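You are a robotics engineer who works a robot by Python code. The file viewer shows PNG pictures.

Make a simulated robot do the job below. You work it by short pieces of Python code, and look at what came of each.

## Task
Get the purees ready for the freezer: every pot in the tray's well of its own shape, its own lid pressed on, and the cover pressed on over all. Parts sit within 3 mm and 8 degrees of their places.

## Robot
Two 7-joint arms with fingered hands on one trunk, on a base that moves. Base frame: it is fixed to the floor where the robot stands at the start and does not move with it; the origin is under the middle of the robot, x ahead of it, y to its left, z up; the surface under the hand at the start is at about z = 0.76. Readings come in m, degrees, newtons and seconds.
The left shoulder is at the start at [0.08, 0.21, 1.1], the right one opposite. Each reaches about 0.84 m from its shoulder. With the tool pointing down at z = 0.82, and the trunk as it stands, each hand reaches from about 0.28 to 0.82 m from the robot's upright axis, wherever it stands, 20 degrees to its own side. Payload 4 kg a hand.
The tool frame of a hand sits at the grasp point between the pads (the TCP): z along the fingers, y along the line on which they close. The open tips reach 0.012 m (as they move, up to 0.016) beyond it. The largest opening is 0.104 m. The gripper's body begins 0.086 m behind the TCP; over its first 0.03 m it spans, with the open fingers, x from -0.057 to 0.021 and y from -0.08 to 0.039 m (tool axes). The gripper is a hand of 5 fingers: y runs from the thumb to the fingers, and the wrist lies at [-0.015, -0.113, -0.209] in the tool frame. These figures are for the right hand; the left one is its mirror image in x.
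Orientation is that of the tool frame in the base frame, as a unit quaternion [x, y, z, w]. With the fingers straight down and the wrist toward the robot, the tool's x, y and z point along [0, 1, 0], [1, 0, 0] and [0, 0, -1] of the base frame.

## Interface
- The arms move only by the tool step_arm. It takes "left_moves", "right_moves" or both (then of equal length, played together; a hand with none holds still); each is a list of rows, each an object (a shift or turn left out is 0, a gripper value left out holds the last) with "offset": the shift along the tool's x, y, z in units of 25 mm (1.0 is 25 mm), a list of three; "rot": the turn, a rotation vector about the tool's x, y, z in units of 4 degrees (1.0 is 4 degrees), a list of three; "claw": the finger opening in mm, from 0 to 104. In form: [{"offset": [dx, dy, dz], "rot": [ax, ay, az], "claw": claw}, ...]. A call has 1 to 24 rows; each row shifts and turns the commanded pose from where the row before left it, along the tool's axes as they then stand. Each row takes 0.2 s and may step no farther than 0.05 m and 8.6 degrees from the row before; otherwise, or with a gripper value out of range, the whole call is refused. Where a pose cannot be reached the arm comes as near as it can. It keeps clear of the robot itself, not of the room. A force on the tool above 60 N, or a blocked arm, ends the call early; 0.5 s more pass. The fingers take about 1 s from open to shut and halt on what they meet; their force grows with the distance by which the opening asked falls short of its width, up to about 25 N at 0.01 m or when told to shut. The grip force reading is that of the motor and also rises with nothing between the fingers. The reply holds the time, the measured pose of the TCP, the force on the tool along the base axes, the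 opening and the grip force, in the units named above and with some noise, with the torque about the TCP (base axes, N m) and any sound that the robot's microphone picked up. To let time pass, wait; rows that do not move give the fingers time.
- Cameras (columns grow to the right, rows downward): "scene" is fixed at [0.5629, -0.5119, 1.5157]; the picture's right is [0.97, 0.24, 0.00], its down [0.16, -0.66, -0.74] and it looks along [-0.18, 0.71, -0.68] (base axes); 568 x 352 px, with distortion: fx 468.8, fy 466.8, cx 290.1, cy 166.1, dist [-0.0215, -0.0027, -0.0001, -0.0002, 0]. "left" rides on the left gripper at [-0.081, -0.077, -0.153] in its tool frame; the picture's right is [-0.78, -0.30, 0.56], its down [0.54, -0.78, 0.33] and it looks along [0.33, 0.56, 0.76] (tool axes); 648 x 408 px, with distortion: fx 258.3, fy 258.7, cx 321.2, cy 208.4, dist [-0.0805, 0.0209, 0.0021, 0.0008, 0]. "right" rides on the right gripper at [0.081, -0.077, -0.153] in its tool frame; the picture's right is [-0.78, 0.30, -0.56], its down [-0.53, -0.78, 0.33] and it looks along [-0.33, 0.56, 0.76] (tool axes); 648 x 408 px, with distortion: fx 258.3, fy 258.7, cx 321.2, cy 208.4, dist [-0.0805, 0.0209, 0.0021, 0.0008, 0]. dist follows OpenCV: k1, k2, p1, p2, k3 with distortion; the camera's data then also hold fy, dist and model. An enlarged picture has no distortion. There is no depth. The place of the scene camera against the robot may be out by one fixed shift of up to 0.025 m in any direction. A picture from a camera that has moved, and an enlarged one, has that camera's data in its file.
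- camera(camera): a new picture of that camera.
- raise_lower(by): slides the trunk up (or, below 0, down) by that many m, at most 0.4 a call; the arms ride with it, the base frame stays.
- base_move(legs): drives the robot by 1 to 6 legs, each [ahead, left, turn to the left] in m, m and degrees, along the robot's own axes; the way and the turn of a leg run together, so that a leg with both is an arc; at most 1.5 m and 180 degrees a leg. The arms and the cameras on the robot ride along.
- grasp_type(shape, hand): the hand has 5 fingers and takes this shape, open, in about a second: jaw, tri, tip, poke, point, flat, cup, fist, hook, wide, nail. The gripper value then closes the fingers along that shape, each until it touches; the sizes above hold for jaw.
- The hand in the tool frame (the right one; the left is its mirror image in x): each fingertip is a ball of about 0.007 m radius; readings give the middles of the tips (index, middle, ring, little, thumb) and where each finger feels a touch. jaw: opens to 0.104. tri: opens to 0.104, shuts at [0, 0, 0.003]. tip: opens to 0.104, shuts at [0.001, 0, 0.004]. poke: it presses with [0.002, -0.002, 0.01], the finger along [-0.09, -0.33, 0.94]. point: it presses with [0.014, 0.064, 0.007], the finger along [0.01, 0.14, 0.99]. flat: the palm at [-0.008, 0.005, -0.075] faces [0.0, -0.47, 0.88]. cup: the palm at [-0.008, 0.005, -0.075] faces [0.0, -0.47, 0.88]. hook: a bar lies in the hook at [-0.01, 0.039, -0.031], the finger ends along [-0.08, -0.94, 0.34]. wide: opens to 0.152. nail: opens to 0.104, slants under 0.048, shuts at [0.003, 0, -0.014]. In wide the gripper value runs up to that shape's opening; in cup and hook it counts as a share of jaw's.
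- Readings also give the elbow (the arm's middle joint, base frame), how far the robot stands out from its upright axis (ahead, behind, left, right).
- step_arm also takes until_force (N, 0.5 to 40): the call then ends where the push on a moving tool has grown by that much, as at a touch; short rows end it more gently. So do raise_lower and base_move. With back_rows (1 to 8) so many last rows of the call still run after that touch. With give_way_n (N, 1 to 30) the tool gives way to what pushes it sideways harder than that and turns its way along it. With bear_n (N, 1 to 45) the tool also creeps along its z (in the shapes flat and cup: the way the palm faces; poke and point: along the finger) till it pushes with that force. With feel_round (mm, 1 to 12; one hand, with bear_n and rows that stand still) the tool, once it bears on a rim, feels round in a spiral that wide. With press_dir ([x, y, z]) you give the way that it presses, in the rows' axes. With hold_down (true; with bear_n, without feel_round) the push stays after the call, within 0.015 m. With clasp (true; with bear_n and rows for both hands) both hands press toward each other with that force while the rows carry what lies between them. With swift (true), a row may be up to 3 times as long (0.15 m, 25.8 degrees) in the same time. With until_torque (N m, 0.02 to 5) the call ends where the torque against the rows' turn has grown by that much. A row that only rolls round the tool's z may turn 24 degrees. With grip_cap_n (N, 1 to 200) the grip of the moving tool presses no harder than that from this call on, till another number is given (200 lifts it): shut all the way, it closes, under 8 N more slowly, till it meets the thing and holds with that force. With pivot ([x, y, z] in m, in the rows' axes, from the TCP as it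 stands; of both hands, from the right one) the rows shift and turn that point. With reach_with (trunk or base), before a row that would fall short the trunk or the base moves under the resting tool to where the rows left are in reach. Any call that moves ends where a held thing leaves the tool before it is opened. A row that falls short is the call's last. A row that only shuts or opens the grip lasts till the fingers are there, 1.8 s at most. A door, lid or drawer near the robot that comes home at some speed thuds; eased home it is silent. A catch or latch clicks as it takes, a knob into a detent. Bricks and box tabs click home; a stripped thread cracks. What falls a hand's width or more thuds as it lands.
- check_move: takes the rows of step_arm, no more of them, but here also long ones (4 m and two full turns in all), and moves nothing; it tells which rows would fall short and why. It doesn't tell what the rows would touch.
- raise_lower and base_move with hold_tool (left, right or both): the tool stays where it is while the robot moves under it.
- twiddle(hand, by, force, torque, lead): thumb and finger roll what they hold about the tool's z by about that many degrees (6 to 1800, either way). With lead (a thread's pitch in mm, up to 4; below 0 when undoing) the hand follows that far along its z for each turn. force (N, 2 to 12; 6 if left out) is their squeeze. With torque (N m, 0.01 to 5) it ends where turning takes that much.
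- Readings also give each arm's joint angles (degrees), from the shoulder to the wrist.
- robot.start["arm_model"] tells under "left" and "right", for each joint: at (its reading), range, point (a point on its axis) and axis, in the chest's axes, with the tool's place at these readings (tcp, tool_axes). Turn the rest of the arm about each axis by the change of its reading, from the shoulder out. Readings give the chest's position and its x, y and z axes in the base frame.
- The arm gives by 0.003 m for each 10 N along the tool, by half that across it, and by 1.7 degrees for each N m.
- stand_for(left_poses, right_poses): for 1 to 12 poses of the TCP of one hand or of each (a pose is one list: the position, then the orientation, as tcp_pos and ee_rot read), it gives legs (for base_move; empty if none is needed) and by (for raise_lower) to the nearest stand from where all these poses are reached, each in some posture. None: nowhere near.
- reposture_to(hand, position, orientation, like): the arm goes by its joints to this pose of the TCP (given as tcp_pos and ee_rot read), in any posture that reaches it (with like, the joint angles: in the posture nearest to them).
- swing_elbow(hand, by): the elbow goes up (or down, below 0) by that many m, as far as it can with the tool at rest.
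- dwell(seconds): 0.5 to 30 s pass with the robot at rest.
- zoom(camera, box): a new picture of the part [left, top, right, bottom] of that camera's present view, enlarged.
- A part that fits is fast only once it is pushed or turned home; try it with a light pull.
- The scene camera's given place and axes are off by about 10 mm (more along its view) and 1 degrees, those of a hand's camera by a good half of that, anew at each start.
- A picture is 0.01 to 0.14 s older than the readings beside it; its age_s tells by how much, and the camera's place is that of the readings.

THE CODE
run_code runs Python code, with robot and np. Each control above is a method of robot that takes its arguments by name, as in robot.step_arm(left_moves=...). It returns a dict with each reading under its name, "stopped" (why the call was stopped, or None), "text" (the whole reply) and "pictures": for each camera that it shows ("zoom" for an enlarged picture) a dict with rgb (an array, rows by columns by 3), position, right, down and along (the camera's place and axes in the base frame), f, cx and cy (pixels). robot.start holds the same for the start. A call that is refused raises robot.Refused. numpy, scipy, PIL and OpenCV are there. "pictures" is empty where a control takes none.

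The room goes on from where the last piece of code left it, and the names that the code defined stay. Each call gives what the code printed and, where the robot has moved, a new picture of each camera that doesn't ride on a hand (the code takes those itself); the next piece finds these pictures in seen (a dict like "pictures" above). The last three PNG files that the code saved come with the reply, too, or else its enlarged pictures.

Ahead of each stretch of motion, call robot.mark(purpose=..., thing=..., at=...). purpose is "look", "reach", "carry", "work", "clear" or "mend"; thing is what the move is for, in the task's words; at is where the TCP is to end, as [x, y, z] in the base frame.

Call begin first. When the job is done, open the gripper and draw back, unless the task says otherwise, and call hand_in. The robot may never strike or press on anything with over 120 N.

Request:
begin()

```text
The code runs in /workdir/runs/start0.
t: 0.0
left_tcp_pos: [0.3842, 0.4449, 1.0412]
left_ee_rot: [0.707, 0.707, -0.001, 0.0]
left_force: [0.0, -0.5, 0.7]
left_torque: [-0.03, 0.03, 0.04]
left_gripper_width: 0.104
left_gripper_force: 0.1
left_shape: jaw
left_fingertips: [[-0.0057, 0.0583, 0.0036], [0.0105, 0.0596, 0.0042], [0.0281, 0.0598, -0.0001], [0.0429, 0.0562, -0.0192], [-0.0004, -0.0589, 0.0028]]
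left_joint angles: [76.4, 70.4, -27.7, 102.2, 69.4, -115.3, 1.1]
left_elbow: [0.1351, 0.4816, 0.9846]
right_tcp_pos: [0.4923, 0.0477, 1.0452]
right_ee_rot: [0.707, 0.707, -0.001, 0.0]
right_force: [-0.2, 0.2, 0.1]
right_torque: [-0.02, -0.01, -0.02]
right_gripper_width: 0.1035
right_gripper_force: 0.0
right_shape: jaw
right_fingertips: [[0.0054, 0.0578, 0.0028], [-0.0116, 0.0595, 0.0039], [-0.0279, 0.0591, 0.0001], [-0.0428, 0.0575, -0.0189], [0.0, -0.0588, 0.0019]]
right_joint angles: [-50.8, 70.9, 16.0, 85.8, -43.6, -115.4, 7.9]
right_elbow: [0.249, 0.0087, 0.9814]
trunk travel left (down, up): [-0.475, 0.365]
robot x, y, heading: [0.0037, 0.0028, 0.1]
stands out: [0.568, 0.27, 0.548, 0.299]
chest position: [0.0023, 0.0017, 1.0999]
chest axes: [[1.0, 0.0, -0.0021], [0.0, 1.0, -0.002], [0.0021, 0.002, 1.0]]
at 0 s; pictures: scene
```

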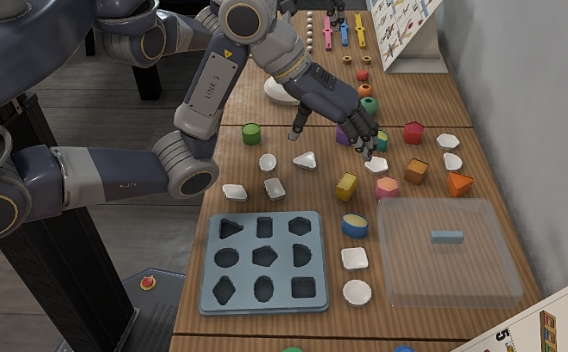

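```python
from PIL import Image
import cv2, json
print(robot.start.keys())
print(robot.start['text'])
print({k:(v if k!='rgb' else v.shape) for k,v in robot.start['pictures']['scene'].items()})
print(robot.start['arm_model'])
def save(p,name,scale=1):
    im=Image.fromarray(p['rgb'])
    if scale!=1: im=im.resize((int(im.width*scale),int(im.height*scale)),Image.LANCZOS)
    im.save(name)
z=robot.zoom(camera='scene',box=[190,100,530,330])
p=z['pictures']['zoom']; print({k:(v if k!='rgb' else v.shape) for k,v in p.items()})
save(p,'z0.png',2)
for c in ['left','right']:
    r=robot.camera(camera=c); save(r['pictures'][c],c+'.png',2)
```

```text
dict_keys(['stopped', 'text', 't', 'left_tcp_pos', 'left_ee_rot', 'left_force', 'left_torque', 'left_gripper_width', 'left_gripper_force', 'left_shape', 'left_fingertips', 'left_joint angles', 'left_elbow', 'right_tcp_pos', 'right_ee_rot', 'right_force', 'right_torque', 'right_gripper_width', 'right_gripper_force', 'right_shape', 'right_fingertips', 'right_joint angles', 'right_elbow', 'trunk travel left (down, up)', 'robot x, y, heading', 'stands out', 'chest position', 'chest axes', 'pictures', 'arm_model'])
t: 0.0
left_tcp_pos: [0.3842, 0.4449, 1.0412]
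left_ee_rot: [0.707, 0.707, -0.001, 0.0]
left_force: [0.0, -0.5, 0.7]
left_torque: [-0.03, 0.03, 0.04]
left_gripper_width: 0.104
left_gripper_force: 0.1
left_shape: jaw
left_fingertips: [[-0.0057, 0.0583, 0.0036], [0.0105, 0.0596, 0.0042], [0.0281, 0.0598, -0.0001], [0.0429, 0.0562, -0.0192], [-0.0004, -0.0589, 0.0028]]
left_joint angles: [76.4, 70.4, -27.7, 102.2, 69.4, -115.3, 1.1]
left_elbow: [0.1351, 0.4816, 0.9846]
right_tcp_pos: [0.4923, 0.0477, 1.0452]
right_ee_rot: [0.707, 0.707, -0.001, 0.0]
right_force: [-0.2, 0.2, 0.1]
right_torque: [-0.02, -0.01, -0.02]
right_gripper_width: 0.1035
right_gripper_force: 0.0
right_shape: jaw
right_fingertips: [[0.0054, 0.0578, 0.0028], [-0.0116, 0.0595, 0.0039], [-0.0279, 0.0591, 0.0001], [-0.0428, 0.0575, -0.0189], [0.0, -0.0588, 0.0019]]
right_joint angles: [-50.8, 70.9, 16.0, 85.8, -43.6, -115.4, 7.9]
right_elbow: [0.249, 0.0087, 0.9814]
trunk travel left (down, up): [-0.475, 0.365]
robot x, y, heading: [0.0037, 0.0028, 0.1]
stands out: [0.568, 0.27, 0.548, 0.299]
chest position: [0.0023, 0.0017, 1.0999]
chest axes: [[1.0, 0.0, -0.0021], [0.0, 1.0, -0.002], [0.0021, 0.002, 1.0]]
{'position': array([ 0.5629, -0.5119,  1.5157]), 'right': array([0.9709, 0.2395, 0.    ]), 'down': array([ 0.1623, -0.658 , -0.7353]), 'along': array([-0.1761,  0.7139, -0.6777]), 'f': 468.8, 'cx': 290.1, 'cy': 166.1, 'fy': 466.8, 'dist': array([-0.0215, -0.0027, -0.0001, -0.0002,  0.    ]), 'model': 'radial', 'age_s': 0.027, 'rgb': (352, 568, 3)}
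{'left': {'at': [76.42, 70.43, -27.74, 102.15, 69.39, -115.35, 1.08], 'range': [[-107.0, 107.0], [-66.0, 124.0], [-147.0, 147.0], [2.0, 147.0], [-164.0, 164.0], [-115.0, 115.0], [-172.0, 172.0]], 'point': [[0.0775, 0.2077, 0.0707], [0.0776, 0.2078, 0.0007], [0.0976, 0.2903, -0.0293], [0.1338, 0.4792, -0.1159], [0.1716, 0.4587, -0.0277], [0.2659, 0.4547, 0.1531], [0.3081, 0.4548, 0.0973]], 'axis': [[-0.0021, -0.002, 1.0], [0.9721, -0.2347, 0.0016], [-0.2219, -0.9165, 0.3327], [0.8246, -0.3585, -0.4376], [-0.462, 0.0196, -0.8867], [-0.0153, -0.9998, -0.0141], [-0.6036, -0.0021, 0.7973]], 'slides': [False, False, False, False, False, False, False], 'tcp': [0.3798, 0.4402, -0.0559], 'tool_axes': [[0.0003, 1.0, 0.0028], [1.0, -0.0003, 0.0022], [0.0022, 0.0028, -1.0]]}, 'right': {'at': [-50.83, 70.9, 16.04, 85.77, -43.55, -115.38, 7.87], 'range': [[-107.0, 107.0], [-66.0, 124.0], [-147.0, 147.0], [2.0, 147.0], [-164.0, 164.0], [-115.0, 115.0], [-172.0, 172.0]], 'point': [[0.0775, -0.2123, 0.0698], [0.0776, -0.2122, -0.0002], [0.1314, -0.1462, -0.0294], [0.2487, 0.0065, -0.1157], [0.2809, 0.0036, -0.0231], [0.3735, 0.0284, 0.157], [0.4158, 0.0285, 0.1012]], 'axis': [[0.0021, 0.002, -1.0], [0.7753, -0.6316, 0.0004], [0.5975, 0.7333, -0.3245], [0.6886, -0.6766, -0.261], [0.4539, 0.1214, 0.8828], [0.1093, -0.9908, 0.08], [0.6044, 0.0024, -0.7967]], 'slides': [False, False, False, False, False, False, False], 'tcp': [0.4877, 0.044, -0.0519], 'tool_axes': [[-0.0002, 1.0, 0.0028], [1.0, 0.0002, 0.0033], [0.0033, 0.0028, -1.0]]}}
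{'position': array([ 0.5629, -0.5119,  1.5157]), 'right': array([0.9709, 0.2395, 0.    ]), 'down': array([ 0.1623, -0.658 , -0.7353]), 'along': array([-0.1761,  0.7139, -0.6777]), 'f': 706.5, 'cx': 177.1, 'cy': 100.6, 'age_s': 0.027, 'rgb': (351, 568, 3)}
at 0 s; pictures: z0.png, left.png, right.png
```

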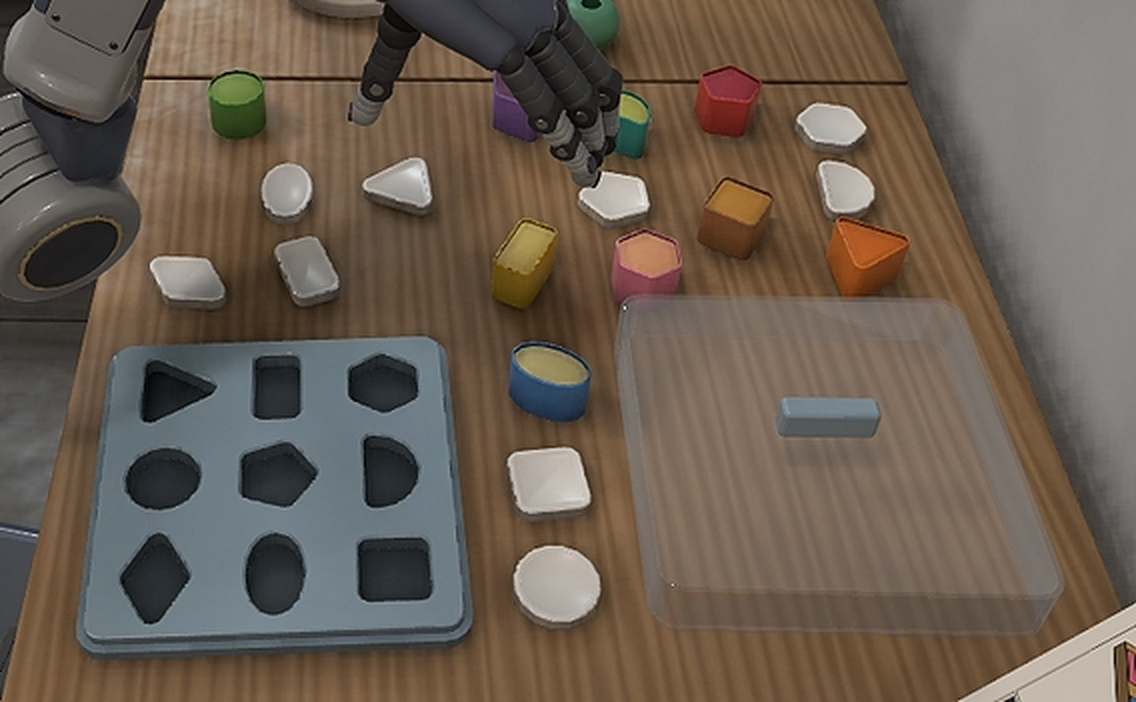

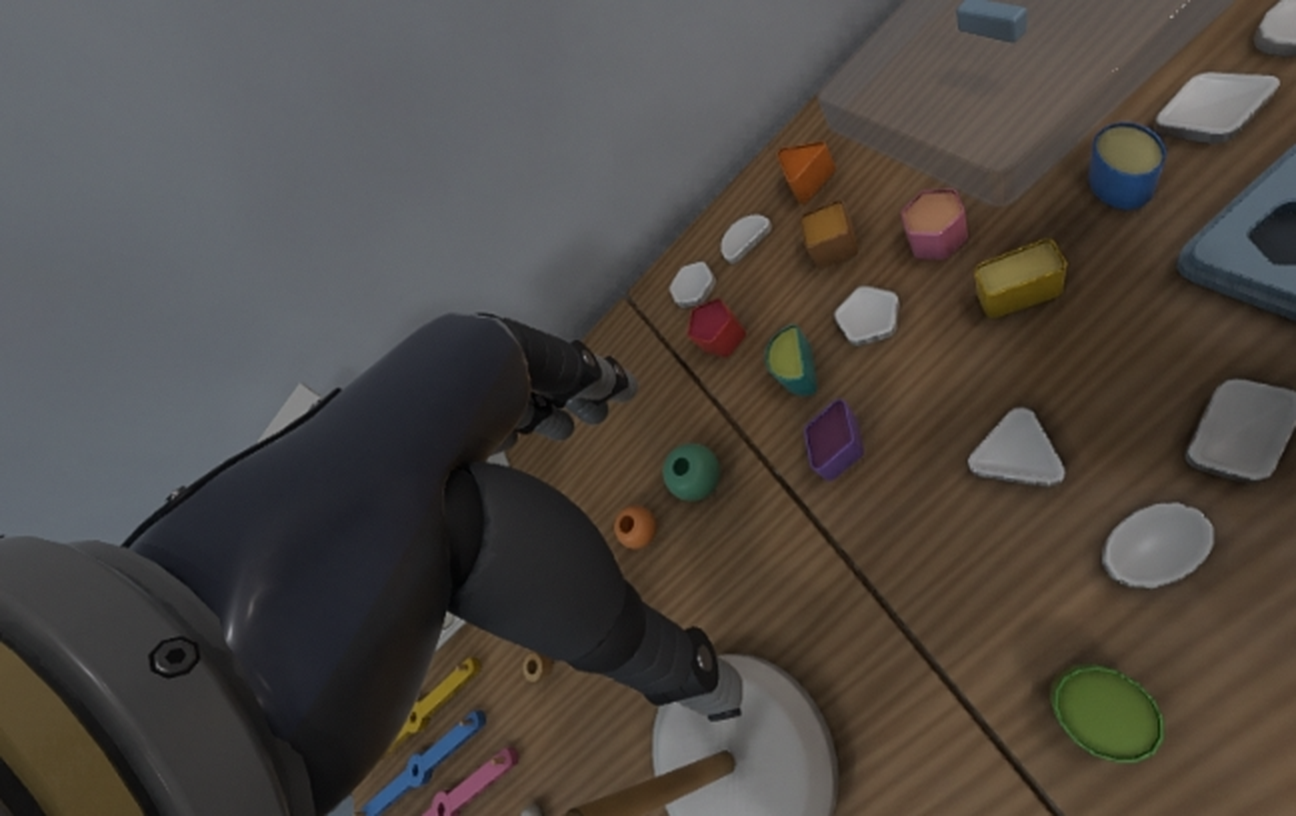

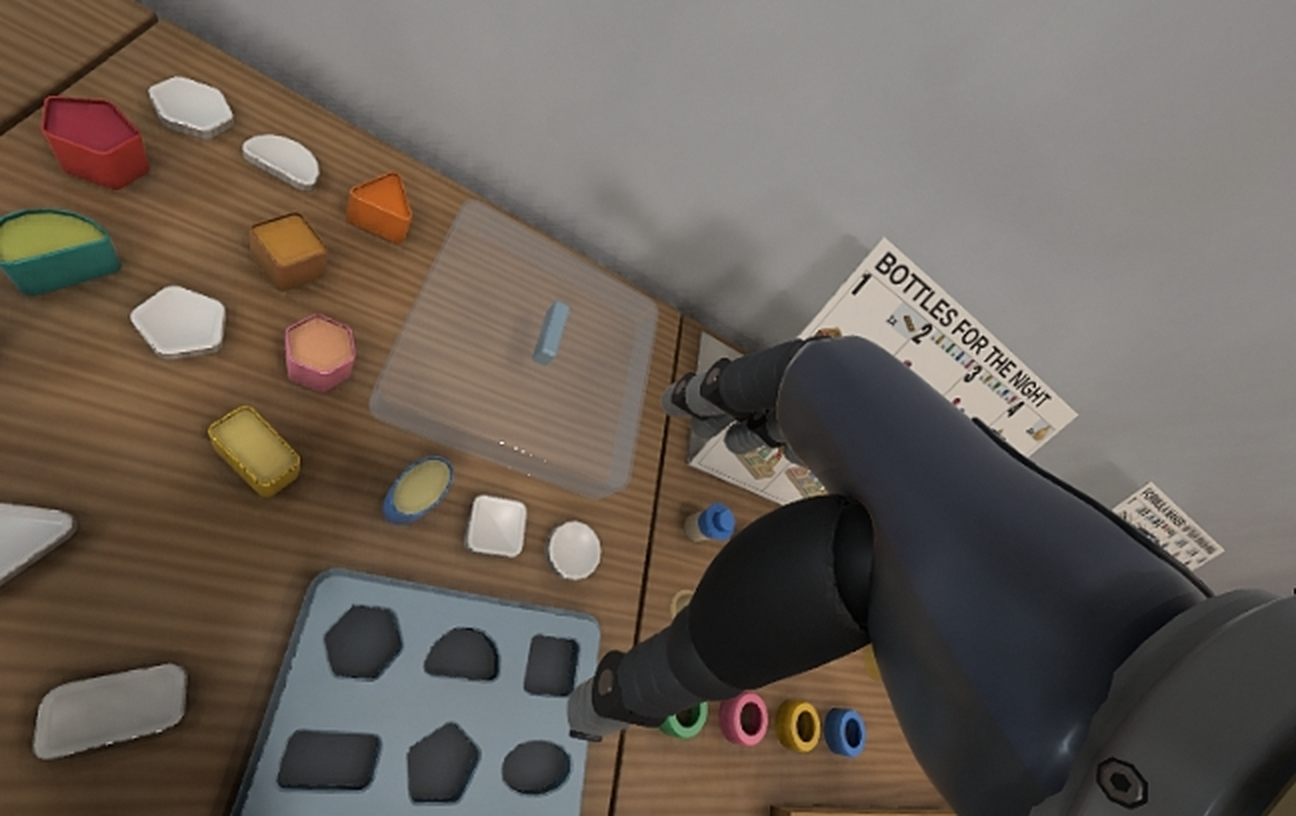

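```python
import pickle
def zoom(cam,box):
    return robot.zoom(camera=cam,box=list(box))['pictures']['zoom']
Z={}
Z['tray']=zoom('scene',[190,205,340,320])
Z['mid']=zoom('scene',[320,165,430,315])
Z['ul']=zoom('scene',[210,115,330,210])
Z['ur']=zoom('scene',[325,110,485,210])
for k,p in Z.items(): print(k,{kk:(v if kk!='rgb' else v.shape) for kk,v in p.items()})
save(Z['tray'],'a.png',2);save(Z['ul'],'b.png',2);save(Z['ur'],'c.png',2)
```

```text
tray {'position': array([ 0.5629, -0.5119,  1.5157]), 'right': array([0.9709, 0.2395, 0.    ]), 'down': array([ 0.1623, -0.658 , -0.7353]), 'along': array([-0.1761,  0.7139, -0.6777]), 'f': 1419.2, 'cx': 360.2, 'cy': -118.5, 'age_s': 0.027, 'rgb': (351, 568, 3)}
mid {'position': array([ 0.5629, -0.5119,  1.5157]), 'right': array([0.9709, 0.2395, 0.    ]), 'down': array([ 0.1623, -0.658 , -0.7353]), 'along': array([-0.1761,  0.7139, -0.6777]), 'f': 1087.3, 'cx': 86.2, 'cy': 2.5, 'age_s': 0.027, 'rgb': (351, 568, 3)}
ul {'position': array([ 0.5629, -0.5119,  1.5157]), 'right': array([0.9709, 0.2395, 0.    ]), 'down': array([ 0.1623, -0.658 , -0.7353]), 'along': array([-0.1761,  0.7139, -0.6777]), 'f': 1722.6, 'cx': 357.9, 'cy': 188.7, 'age_s': 0.027, 'rgb': (351, 568, 3)}
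ur {'position': array([ 0.5629, -0.5119,  1.5157]), 'right': array([0.9709, 0.2395, 0.    ]), 'down': array([ 0.1623, -0.658 , -0.7353]), 'along': array([-0.1761,  0.7139, -0.6777]), 'f': 1631.0, 'cx': -117.2, 'cy': 196.8, 'age_s': 0.027, 'rgb': (351, 568, 3)}
at 0 s; pictures: a.png, b.png, c.png
```

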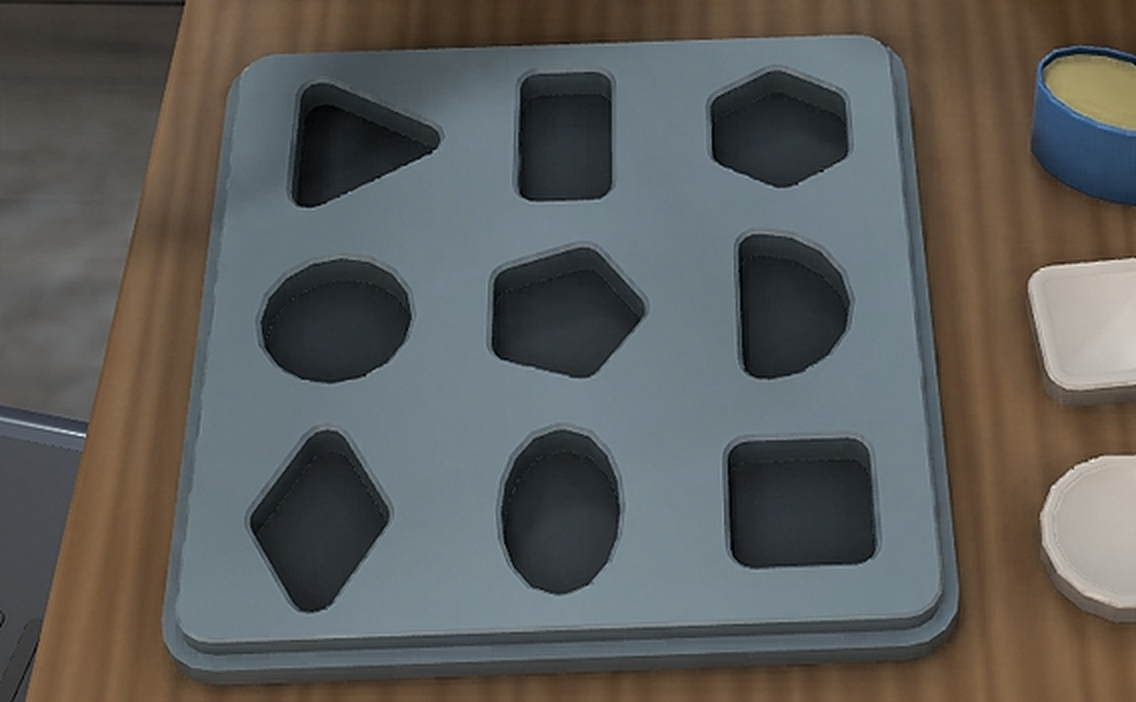

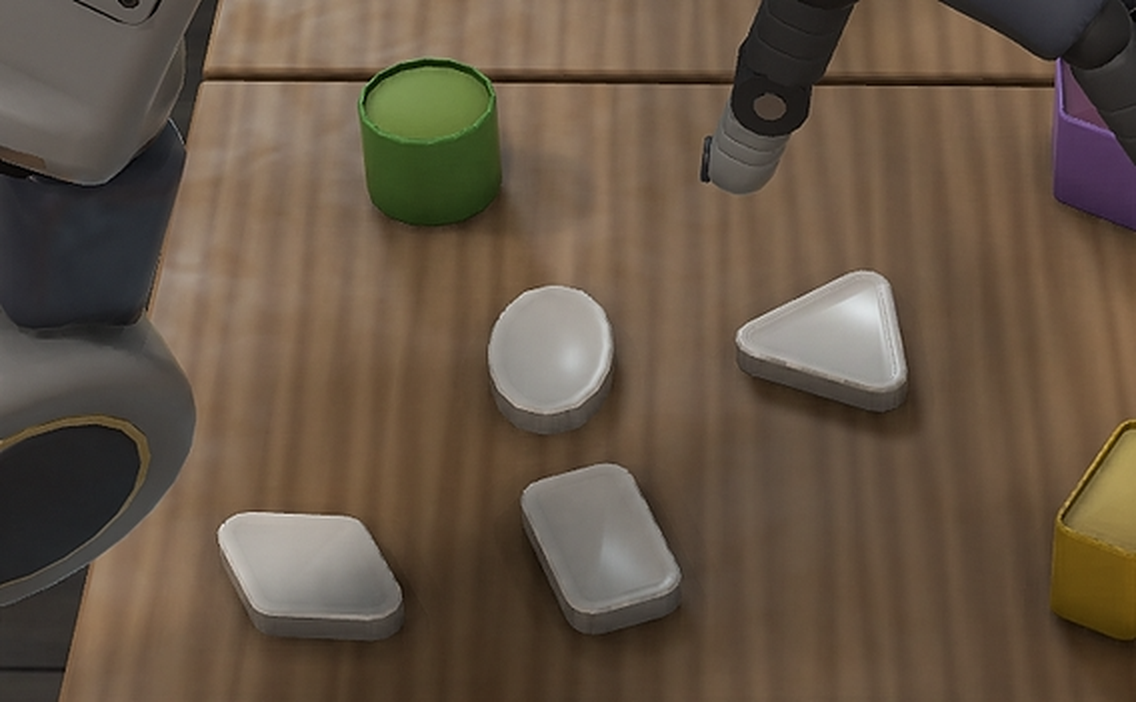

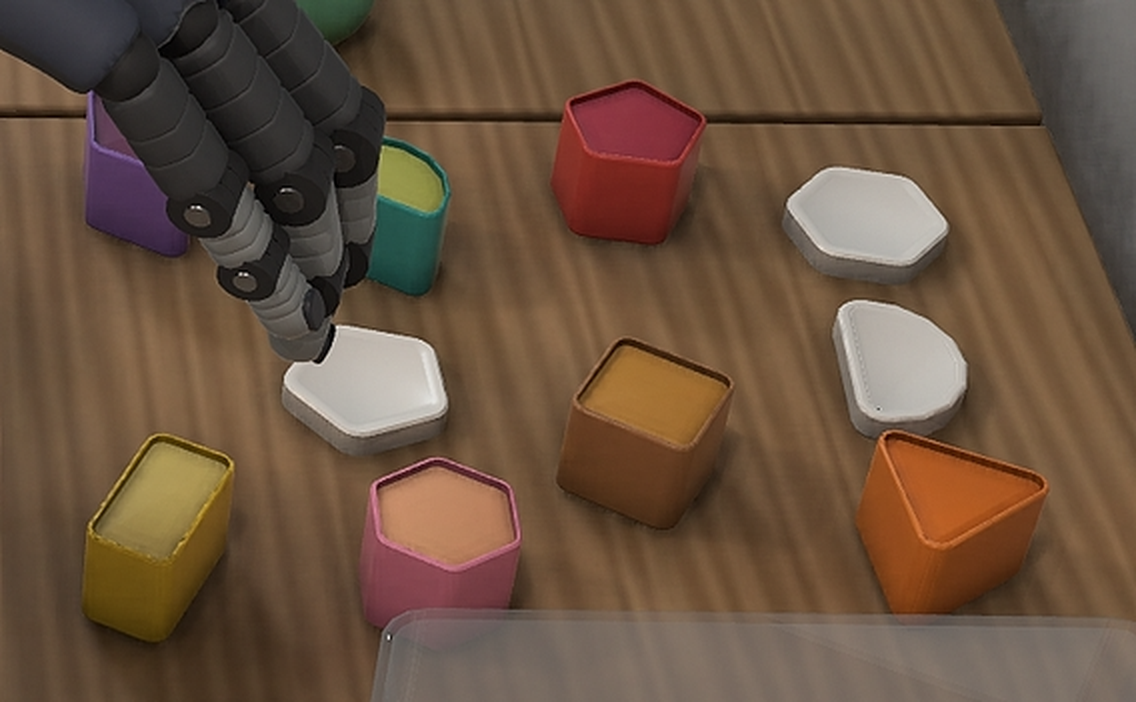

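```python
from scipy.spatial.transform import Rotation as Rot
import time
def camR(p):
    R=np.array([p['right'],p['down'],p['along']],float).T
    u,s,vt=np.linalg.svd(R); return u@vt
def mosaic(cam,box,S=5.0):
    W,H=(568,352) if cam=='scene' else (648,408)
    tw,th=W/S,H/S
    l,t,r,b=box
    nx=max(1,int(np.ceil((r-l-tw)/(tw*0.85)))+1); ny=max(1,int(np.ceil((b-t-th)/(th*0.85)))+1)
    xs=np.linspace(l,r-tw,nx) if nx>1 else [(l+r-tw)/2]; ys=np.linspace(t,b-th,ny) if ny>1 else [(t+b-th)/2]
    tiles=[]
    for y in ys:
        for x in xs:
            x=min(max(x,0),W-tw); y=min(max(y,0),H-th)
            tiles.append(zoom(cam,[int(round(x)),int(round(y)),int(round(x+tw)),int(round(y+th))]))
    return tiles
t0=time.time()
T_scene=mosaic('scene',[190,110,530,320],5)
print(len(T_scene),time.time()-t0)
for p in T_scene[:3]: print({kk:(v if kk!='rgb' else v.shape) for kk,v in p.items()})
p=zoom('right',[100,100,230,182]); print({kk:(v if kk!='rgb' else v.shape) for kk,v in p.items()}); save(p,'a.png',2)
r=robot.camera(camera='right'); print(r['text']); print({kk:(v if kk!='rgb' else v.shape) for kk,v in r['pictures']['right'].items()})
```

```text
16 6.212894916534424
{'position': array([ 0.5629, -0.5119,  1.5157]), 'right': array([0.9709, 0.2395, 0.    ]), 'down': array([ 0.1623, -0.658 , -0.7353]), 'along': array([-0.1761,  0.7139, -0.6777]), 'f': 2333.1, 'cx': 498.6, 'cy': 280.9, 'age_s': 0.027, 'rgb': (351, 568, 3)}
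{'position': array([ 0.5629, -0.5119,  1.5157]), 'right': array([0.9709, 0.2395, 0.    ]), 'down': array([ 0.1623, -0.658 , -0.7353]), 'along': array([-0.1761,  0.7139, -0.6777]), 'f': 2333.1, 'cx': 124.7, 'cy': 281.1, 'age_s': 0.027, 'rgb': (351, 568, 3)}
{'position': array([ 0.5629, -0.5119,  1.5157]), 'right': array([0.9709, 0.2395, 0.    ]), 'down': array([ 0.1623, -0.658 , -0.7353]), 'along': array([-0.1761,  0.7139, -0.6777]), 'f': 2324.3, 'cx': -252.4, 'cy': 280.7, 'age_s': 0.027, 'rgb': (351, 568, 3)}
{'position': array([0.416 , 0.1283, 1.1955]), 'right': array([ 0.2957, -0.7748,  0.5588]), 'down': array([-0.7769, -0.5354, -0.3312]), 'along': array([ 0.5558, -0.3362, -0.7603]), 'f': 1159.3, 'cx': 1062.2, 'cy': 526.2, 'age_s': 0.035, 'rgb': (411, 648, 3)}
taken
{'position': array([0.416 , 0.1283, 1.1955]), 'right': array([ 0.2957, -0.7748,  0.5588]), 'down': array([-0.7769, -0.5354, -0.3312]), 'along': array([ 0.5558, -0.3362, -0.7603]), 'f': 258.3, 'cx': 321.2, 'cy': 208.4, 'fy': 258.7, 'dist': array([-0.0805,  0.0209,  0.0021,  0.0008,  0.    ]), 'model': 'radial', 'age_s': 0.035, 'rgb': (408, 648, 3)}
at 0 s; pictures: a.png
```

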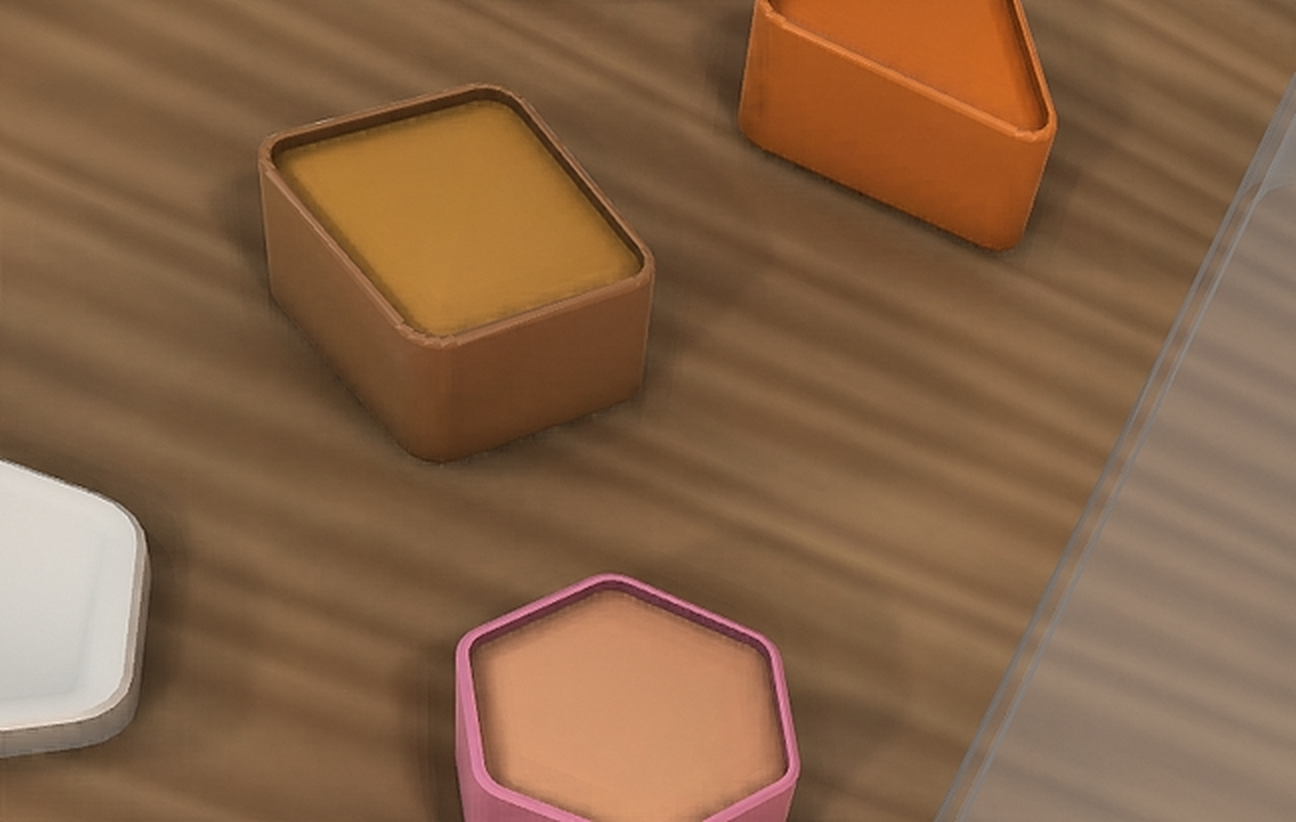

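```python
def stitch(tiles,F=None):
    # virtual pinhole
    if F is None: F=float(np.median([p['f'] for p in tiles]))
    ext=[]
    for p in tiles:
        h,w=p['rgb'].shape[:2]
        ext.append([(0-p['cx'])/p['f'],(0-p['cy'])/p['f'],(w-1-p['cx'])/p['f'],(h-1-p['cy'])/p['f']])
    ext=np.array(ext); x0,y0=ext[:,0].min(),ext[:,1].min(); x1,y1=ext[:,2].max(),ext[:,3].max()
    W=int((x1-x0)*F)+1; H=int((y1-y0)*F)+1; cx=-x0*F; cy=-y0*F
    acc=np.zeros((H,W,3),np.float32); wt=np.zeros((H,W),np.float32)
    for p in tiles:
        h,w=p['rgb'].shape[:2]; s=F/p['f']
        M=np.array([[s,0,cx-s*p['cx']],[0,s,cy-s*p['cy']]])
        yy,xx=np.mgrid[0:h,0:w]; ww=(np.minimum(np.minimum(xx+1,w-xx),np.minimum(yy+1,h-yy)).astype(np.float32))**2
        a=cv2.warpAffine(p['rgb'].astype(np.float32),M,(W,H),flags=cv2.INTER_CUBIC,borderMode=cv2.BORDER_REPLICATE)
        b=cv2.warpAffine(ww,M,(W,H),flags=cv2.INTER_LINEAR)
        acc+=a*b[...,None]; wt+=b
    img=np.clip(acc/np.maximum(wt,1e-6)[...,None],0,255).astype(np.uint8)
    q=dict(tiles[0]); q.update(rgb=img,f=F,cx=cx,cy=cy); return q
MS=stitch(T_scene)
T_r=mosaic('right',[0,20,340,408],4); MR=stitch(T_r,1200)
T_l=mosaic('left',[320,0,648,400],4); ML=stitch(T_l,1200)
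print(MS['rgb'].shape,MR['rgb'].shape,ML['rgb'].shape,len(T_r),len(T_l))
save(MS,'a.png');save(MR,'b.png',0.8);save(ML,'c.png',0.8)
pickle.dump((MS,MR,ML),open('m0.pkl','wb'))
```

```text
(1056, 1699, 3) (1960, 1733, 3) (2013, 1673, 3) 15 15
at 0 s; pictures: a.png, b.png, c.png
```

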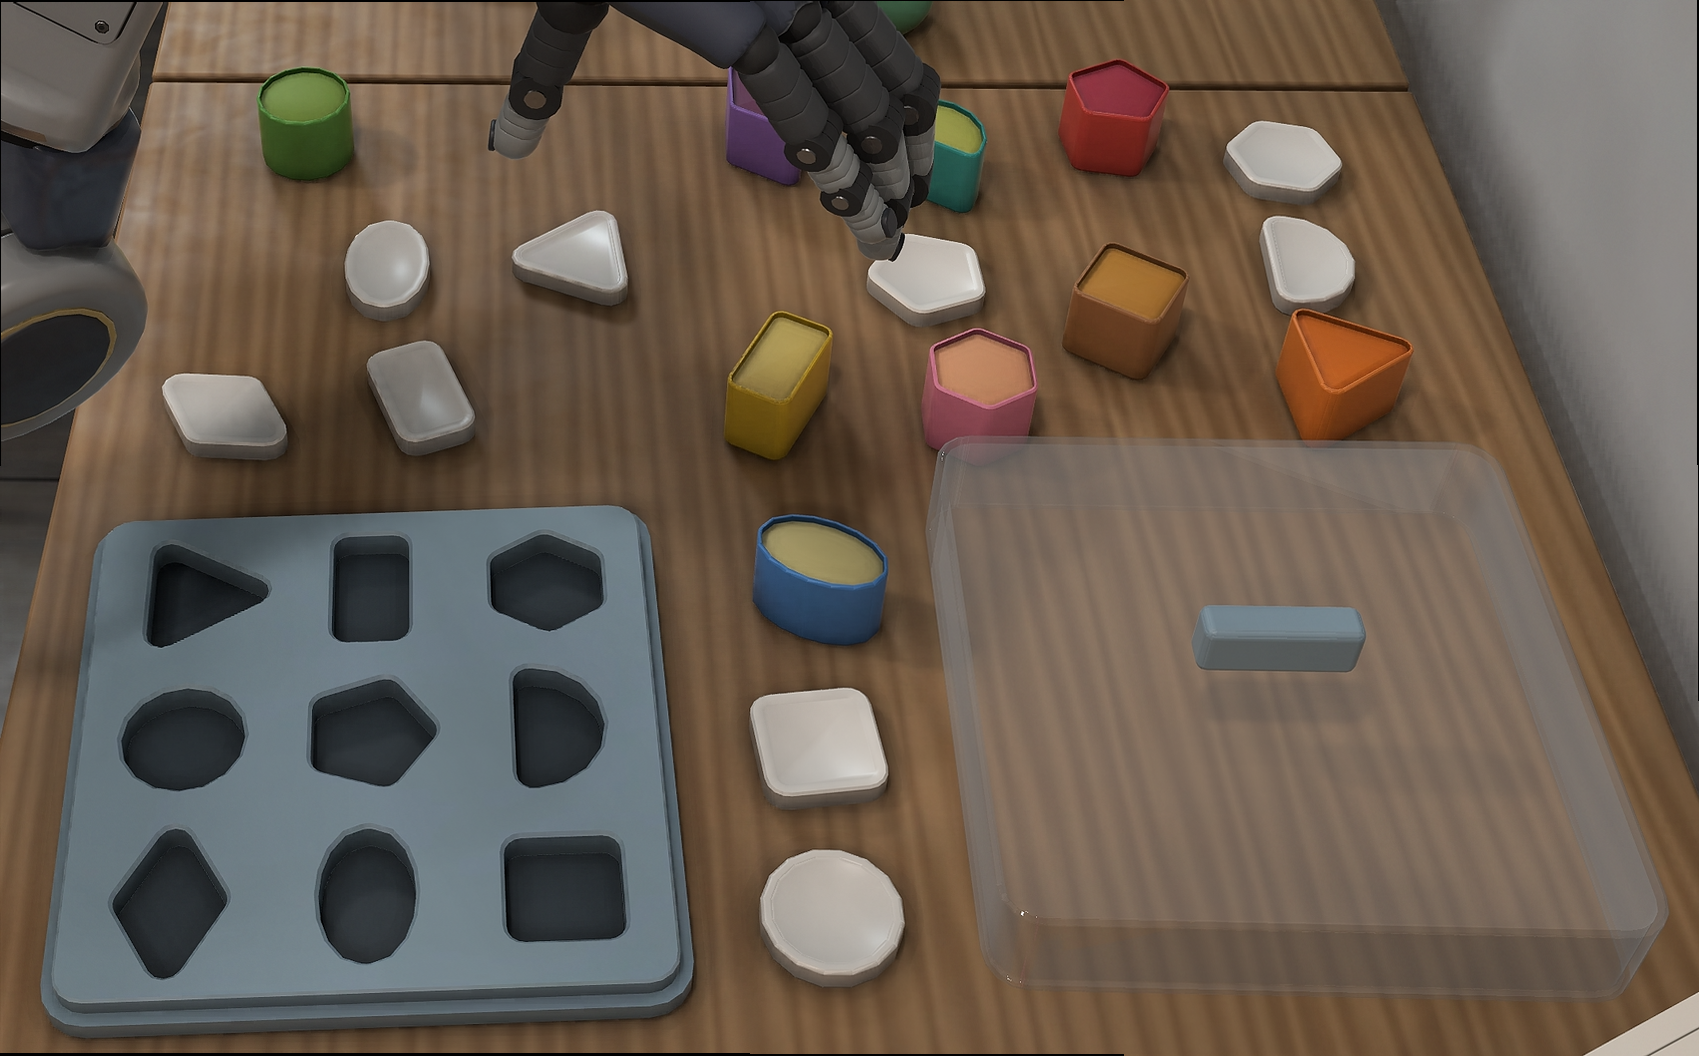

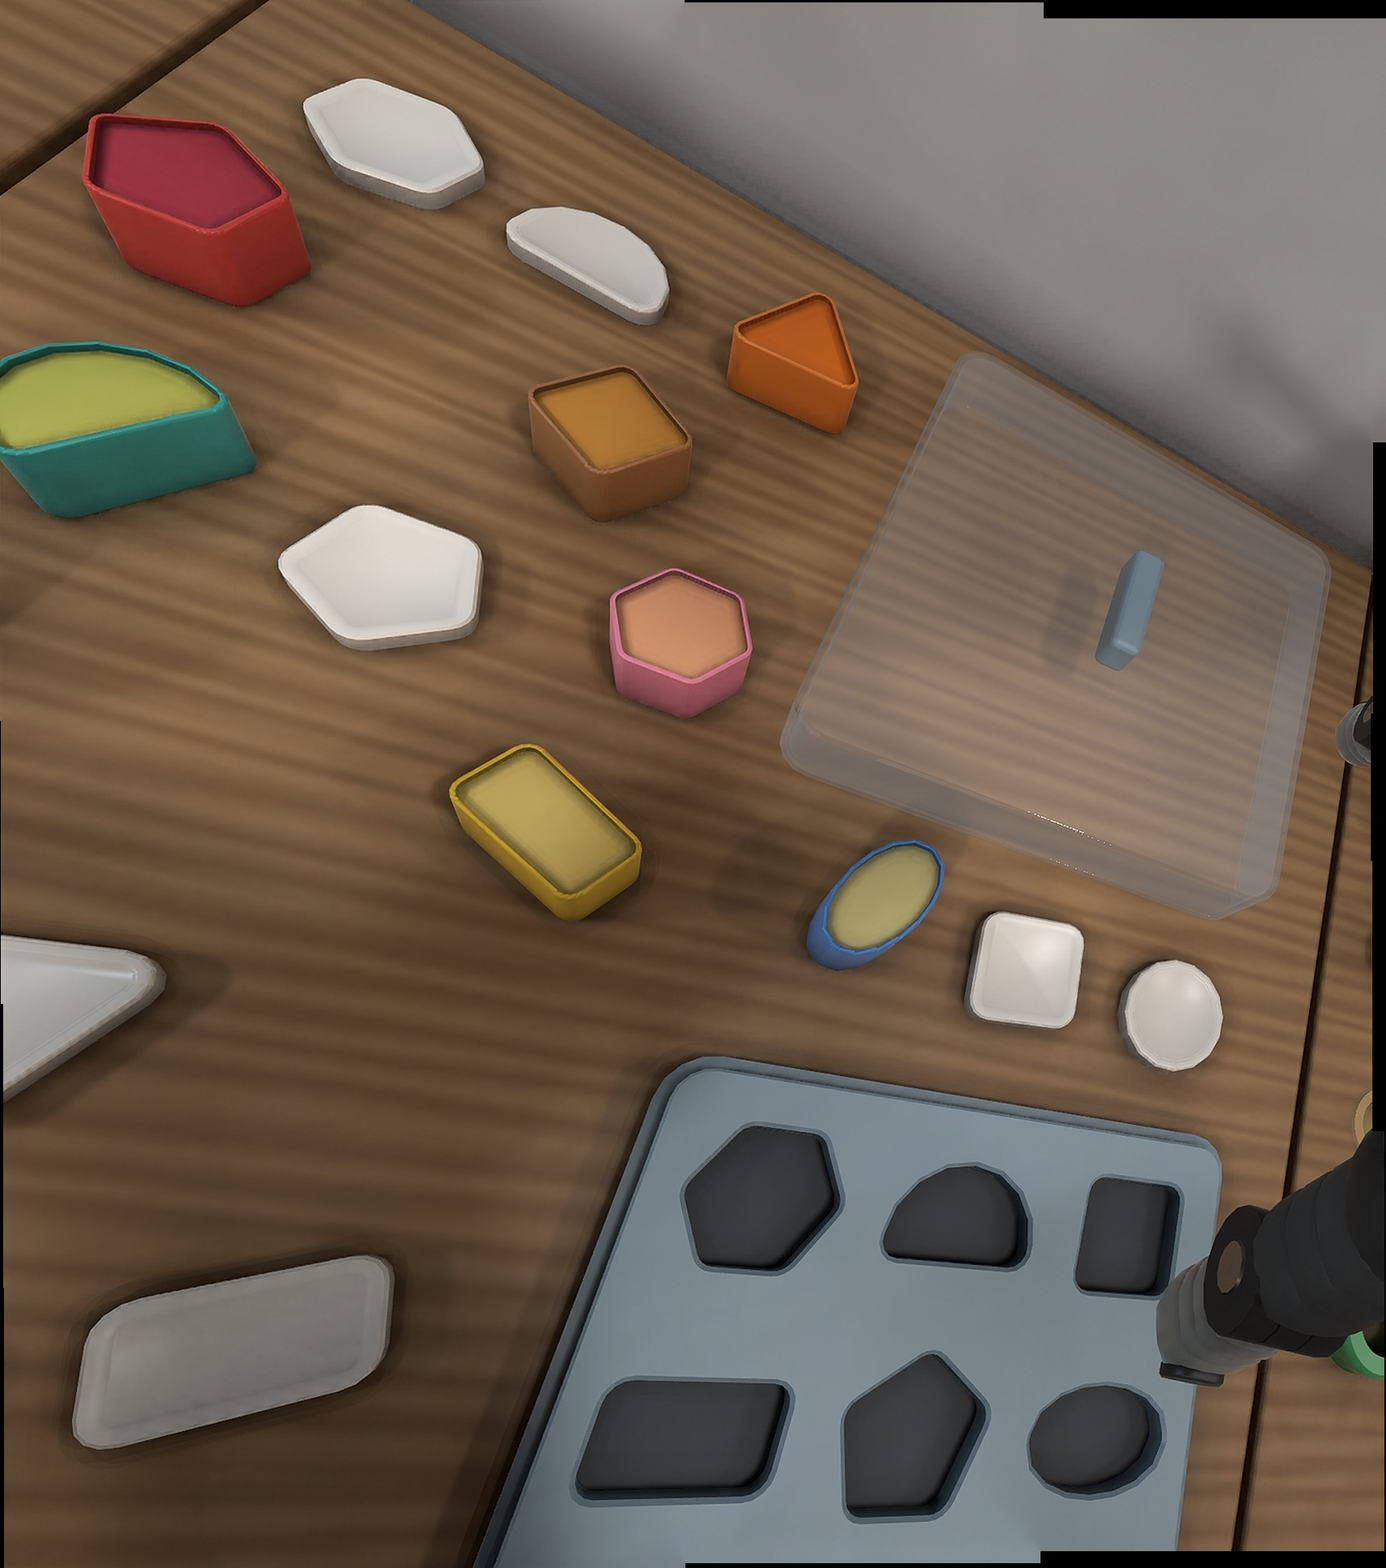

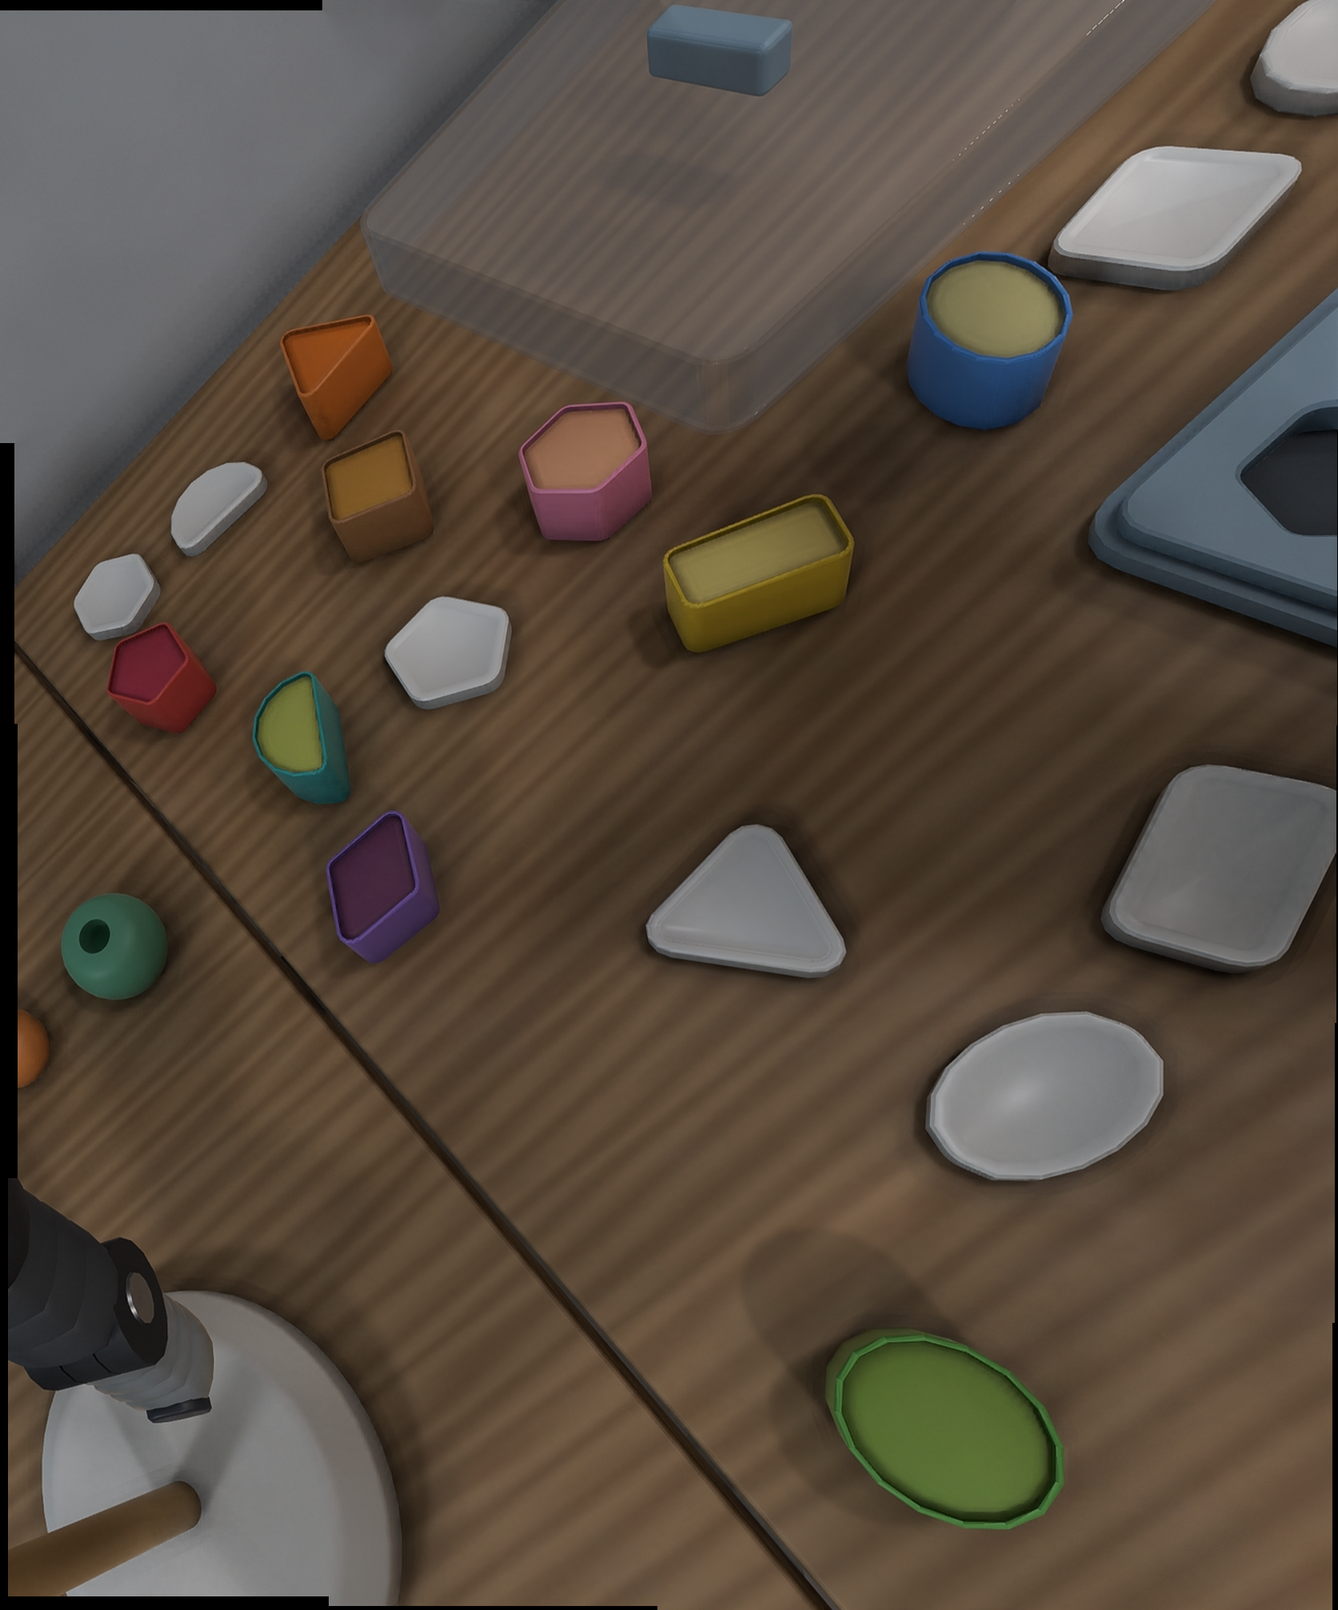

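```python
from scipy.optimize import least_squares
def mkcam(p,dR=None,dt=None):
    R=camR(p); t=np.array(p['position'],float)
    if dR is not None: R=Rot.from_rotvec(dR).as_matrix()@R
    if dt is not None: t=t+dt
    return dict(R=R,t=t,f=p['f'],cx=p['cx'],cy=p['cy'],rgb=p['rgb'])
def proj(c,P):
    P=np.asarray(P,float); q=(P-c['t'])@c['R']
    return np.stack([c['f']*q[...,0]/q[...,2]+c['cx'],c['f']*q[...,1]/q[...,2]+c['cy']],-1)
def ray(c,uv):
    uv=np.asarray(uv,float)
    d=np.stack([(uv[...,0]-c['cx'])/c['f'],(uv[...,1]-c['cy'])/c['f'],np.ones(uv.shape[:-1])],-1)@c['R'].T
    return d/np.linalg.norm(d,axis=-1,keepdims=True)
def onz(c,uv,z):
    d=ray(c,uv); s=(z-c['t'][2])/d[...,2]; return c['t']+d*s[...,None]
def tri(cs,uvs):
    A=np.zeros((3,3));b=np.zeros(3)
    for c,uv in zip(cs,uvs):
        d=ray(c,uv); M=np.eye(3)-np.outer(d,d); A+=M; b+=M@c['t']
    return np.linalg.solve(A,b)
def ortho(c,z,x0,x1,y0,y1,res=0.0005):
    # picture: right = +x, up = +y
    xs=np.arange(x0,x1,res); ys=np.arange(y1,y0,-res)
    X,Y=np.meshgrid(xs,ys); uv=proj(c,np.stack([X,Y,np.full_like(X,z)],-1)).astype(np.float32)
    return cv2.remap(c['rgb'],uv[...,0],uv[...,1],cv2.INTER_LINEAR)
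# S, R(0.8), L(0.8)
corr={
'sq_+y':((1112,245),(530,394),(330,518)),
'sq_+x':((1186,272),(627,368),(323,470)),
'sq_-y':((1150,323),(691,441),(402,433)),
'sq_-x':((1074,289),(600,472),(418,487)),
'tr_+y':((1296,311),(735,328),(283,338)),
'tr_+x':((1411,346),(822,294),None),
'tr_-y':((1331,391),(857,383),None),
'hx_+y':((978,329),(611,601),(528,488)),
'hx_-y':((990,407),(752,650),(630,403)),
'wellhex_c':((547,580),(763,1199),None),
'wellrect_c':((371,588),(686,1440),None),
'wellpent_c':((368,731),(911,1445),None),
'wellsq_c':((565,887),(1129,1236),None),
'wellov_c':((367,893),(1096,1442),None),
'lidsq_c':((818,740),(1026,970),(1180,205)),
'lidrd_c':((832,912),(1174,1015),None),
'lidpent_c':((927,272),(385,572),(447,648)),
'lidhex_c':((1283,157),(392,136),(115,592)),
'potov_c':((822,552),(884,896),(996,304)),
'potrect_c':((780,356),(545,818),(760,549)),
'potrd_c':((304,95),None,(950,1430)),
'lidov_c':((387,263),None,(1046,1094)),
'lidrect_c':((421,391),(232,1350),(1228,864)),
'potpent_c':((1117,90),(181,170),(148,663)),
}
cams0=[mkcam(MS),mkcam(MR),mkcam(ML)]
sc=[1,1/0.8,1/0.8]
for k,v in corr.items():
    idx=[i for i in range(3) if v[i] is not None]
    uv=[np.array(v[i])*sc[i] for i in idx]
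    P=tri([cams0[i] for i in idx],uv)
    print(k,P.round(4),[ (proj(cams0[i],P)-u).round(0).tolist() for i,u in zip(idx,uv)], tri(cams0[1:],uv[1:]).round(4) if len(idx)==3 else '')
```

```text
sq_+y [0.6425 0.3139 0.8098] [[-7.0, 12.0], [-20.0, -31.0], [9.0, -5.0]] [0.6505 0.3143 0.795 ]
sq_+x [0.6752 0.3022 0.8088] [[-8.0, 16.0], [-24.0, -28.0], [5.0, -10.0]] [0.688  0.3024 0.7885]
sq_-y [0.6615 0.2661 0.8099] [[-6.0, 12.0], [-19.0, -22.0], [6.0, -9.0]] [0.6721 0.2652 0.7929]
sq_-x [0.627  0.2777 0.8119] [[-8.0, 12.0], [-19.0, -23.0], [5.0, -9.0]] [0.6347 0.2769 0.7967]
tr_+y [0.7224 0.2801 0.8277] [[1.0, -4.0], [8.0, -46.0], [34.0, 22.0]] [0.7185 0.2801 0.8324]
tr_+x [0.7662 0.269  0.8176] [[-14.0, 13.0], [1.0, -23.0]] 
tr_-y [0.7327 0.2323 0.8198] [[-13.0, 10.0], [1.0, -19.0]] 
hx_+y [0.5883 0.2457 0.8099] [[-7.0, 10.0], [-15.0, -30.0], [14.0, -4.0]] [0.5935 0.2442 0.7972]
hx_-y [0.5972 0.1982 0.8109] [[-8.0, 10.0], [-13.0, -20.0], [7.0, -9.0]] [0.6028 0.1953 0.7976]
wellhex_c [0.4328 0.0819 0.7928] [[-9.0, -0.0], [5.0, -15.0]] 
wellrect_c [0.3651 0.064  0.7899] [[-7.0, -1.0], [5.0, -14.0]] 
wellpent_c [ 0.3823 -0.0038  0.7897] [[-11.0, -2.0], [5.0, -18.0]] 
wellsq_c [ 0.4695 -0.0532  0.7892] [[-13.0, -0.0], [3.0, -16.0]] 
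wellov_c [ 0.4008 -0.0712  0.7881] [[-13.0, -2.0], [4.0, -19.0]] 
lidsq_c [0.5491 0.0357 0.783 ] [[-12.0, 3.0], [1.0, -17.0], [7.0, -1.0]] [0.5473 0.0345 0.7815]
lidrd_c [ 0.5634 -0.0376  0.7826] [[-16.0, 3.0], [3.0, -16.0]] 
lidpent_c [0.5632 0.3075 0.783 ] [[-6.0, 10.0], [-22.0, -21.0], [5.0, -7.0]] [0.5682 0.3076 0.7687]
lidhex_c [0.7226 0.4272 0.7832] [[-9.0, 17.0], [-26.0, -31.0], [0.0, -8.0]] [0.7345 0.4311 0.7646]
potov_c [0.5393 0.1055 0.8101] [[-9.0, 5.0], [-3.0, -19.0], [12.0, -4.0]] [0.5399 0.103  0.8046]
potrect_c [0.5071 0.2097 0.8112] [[-6.0, 6.0], [-9.0, -16.0], [6.0, -5.0]] [0.5084 0.2081 0.8037]
potrd_c [0.2548 0.3391 0.8112] [[-0.0, -0.0], [-1.0, -1.0]] 
lidov_c [0.318  0.2608 0.7827] [[-1.0, -0.0], [-2.0, -1.0]] 
lidrect_c [0.3539 0.1832 0.7812] [[-5.0, 2.0], [-3.0, -15.0], [8.0, -3.0]] [0.3528 0.1821 0.7775]
potpent_c [0.639  0.4253 0.8113] [[-6.0, 15.0], [-38.0, -33.0], [1.0, -9.0]] [0.6488 0.4297 0.7934]
at 0 s; pictures: none, as the robot has not moved
```

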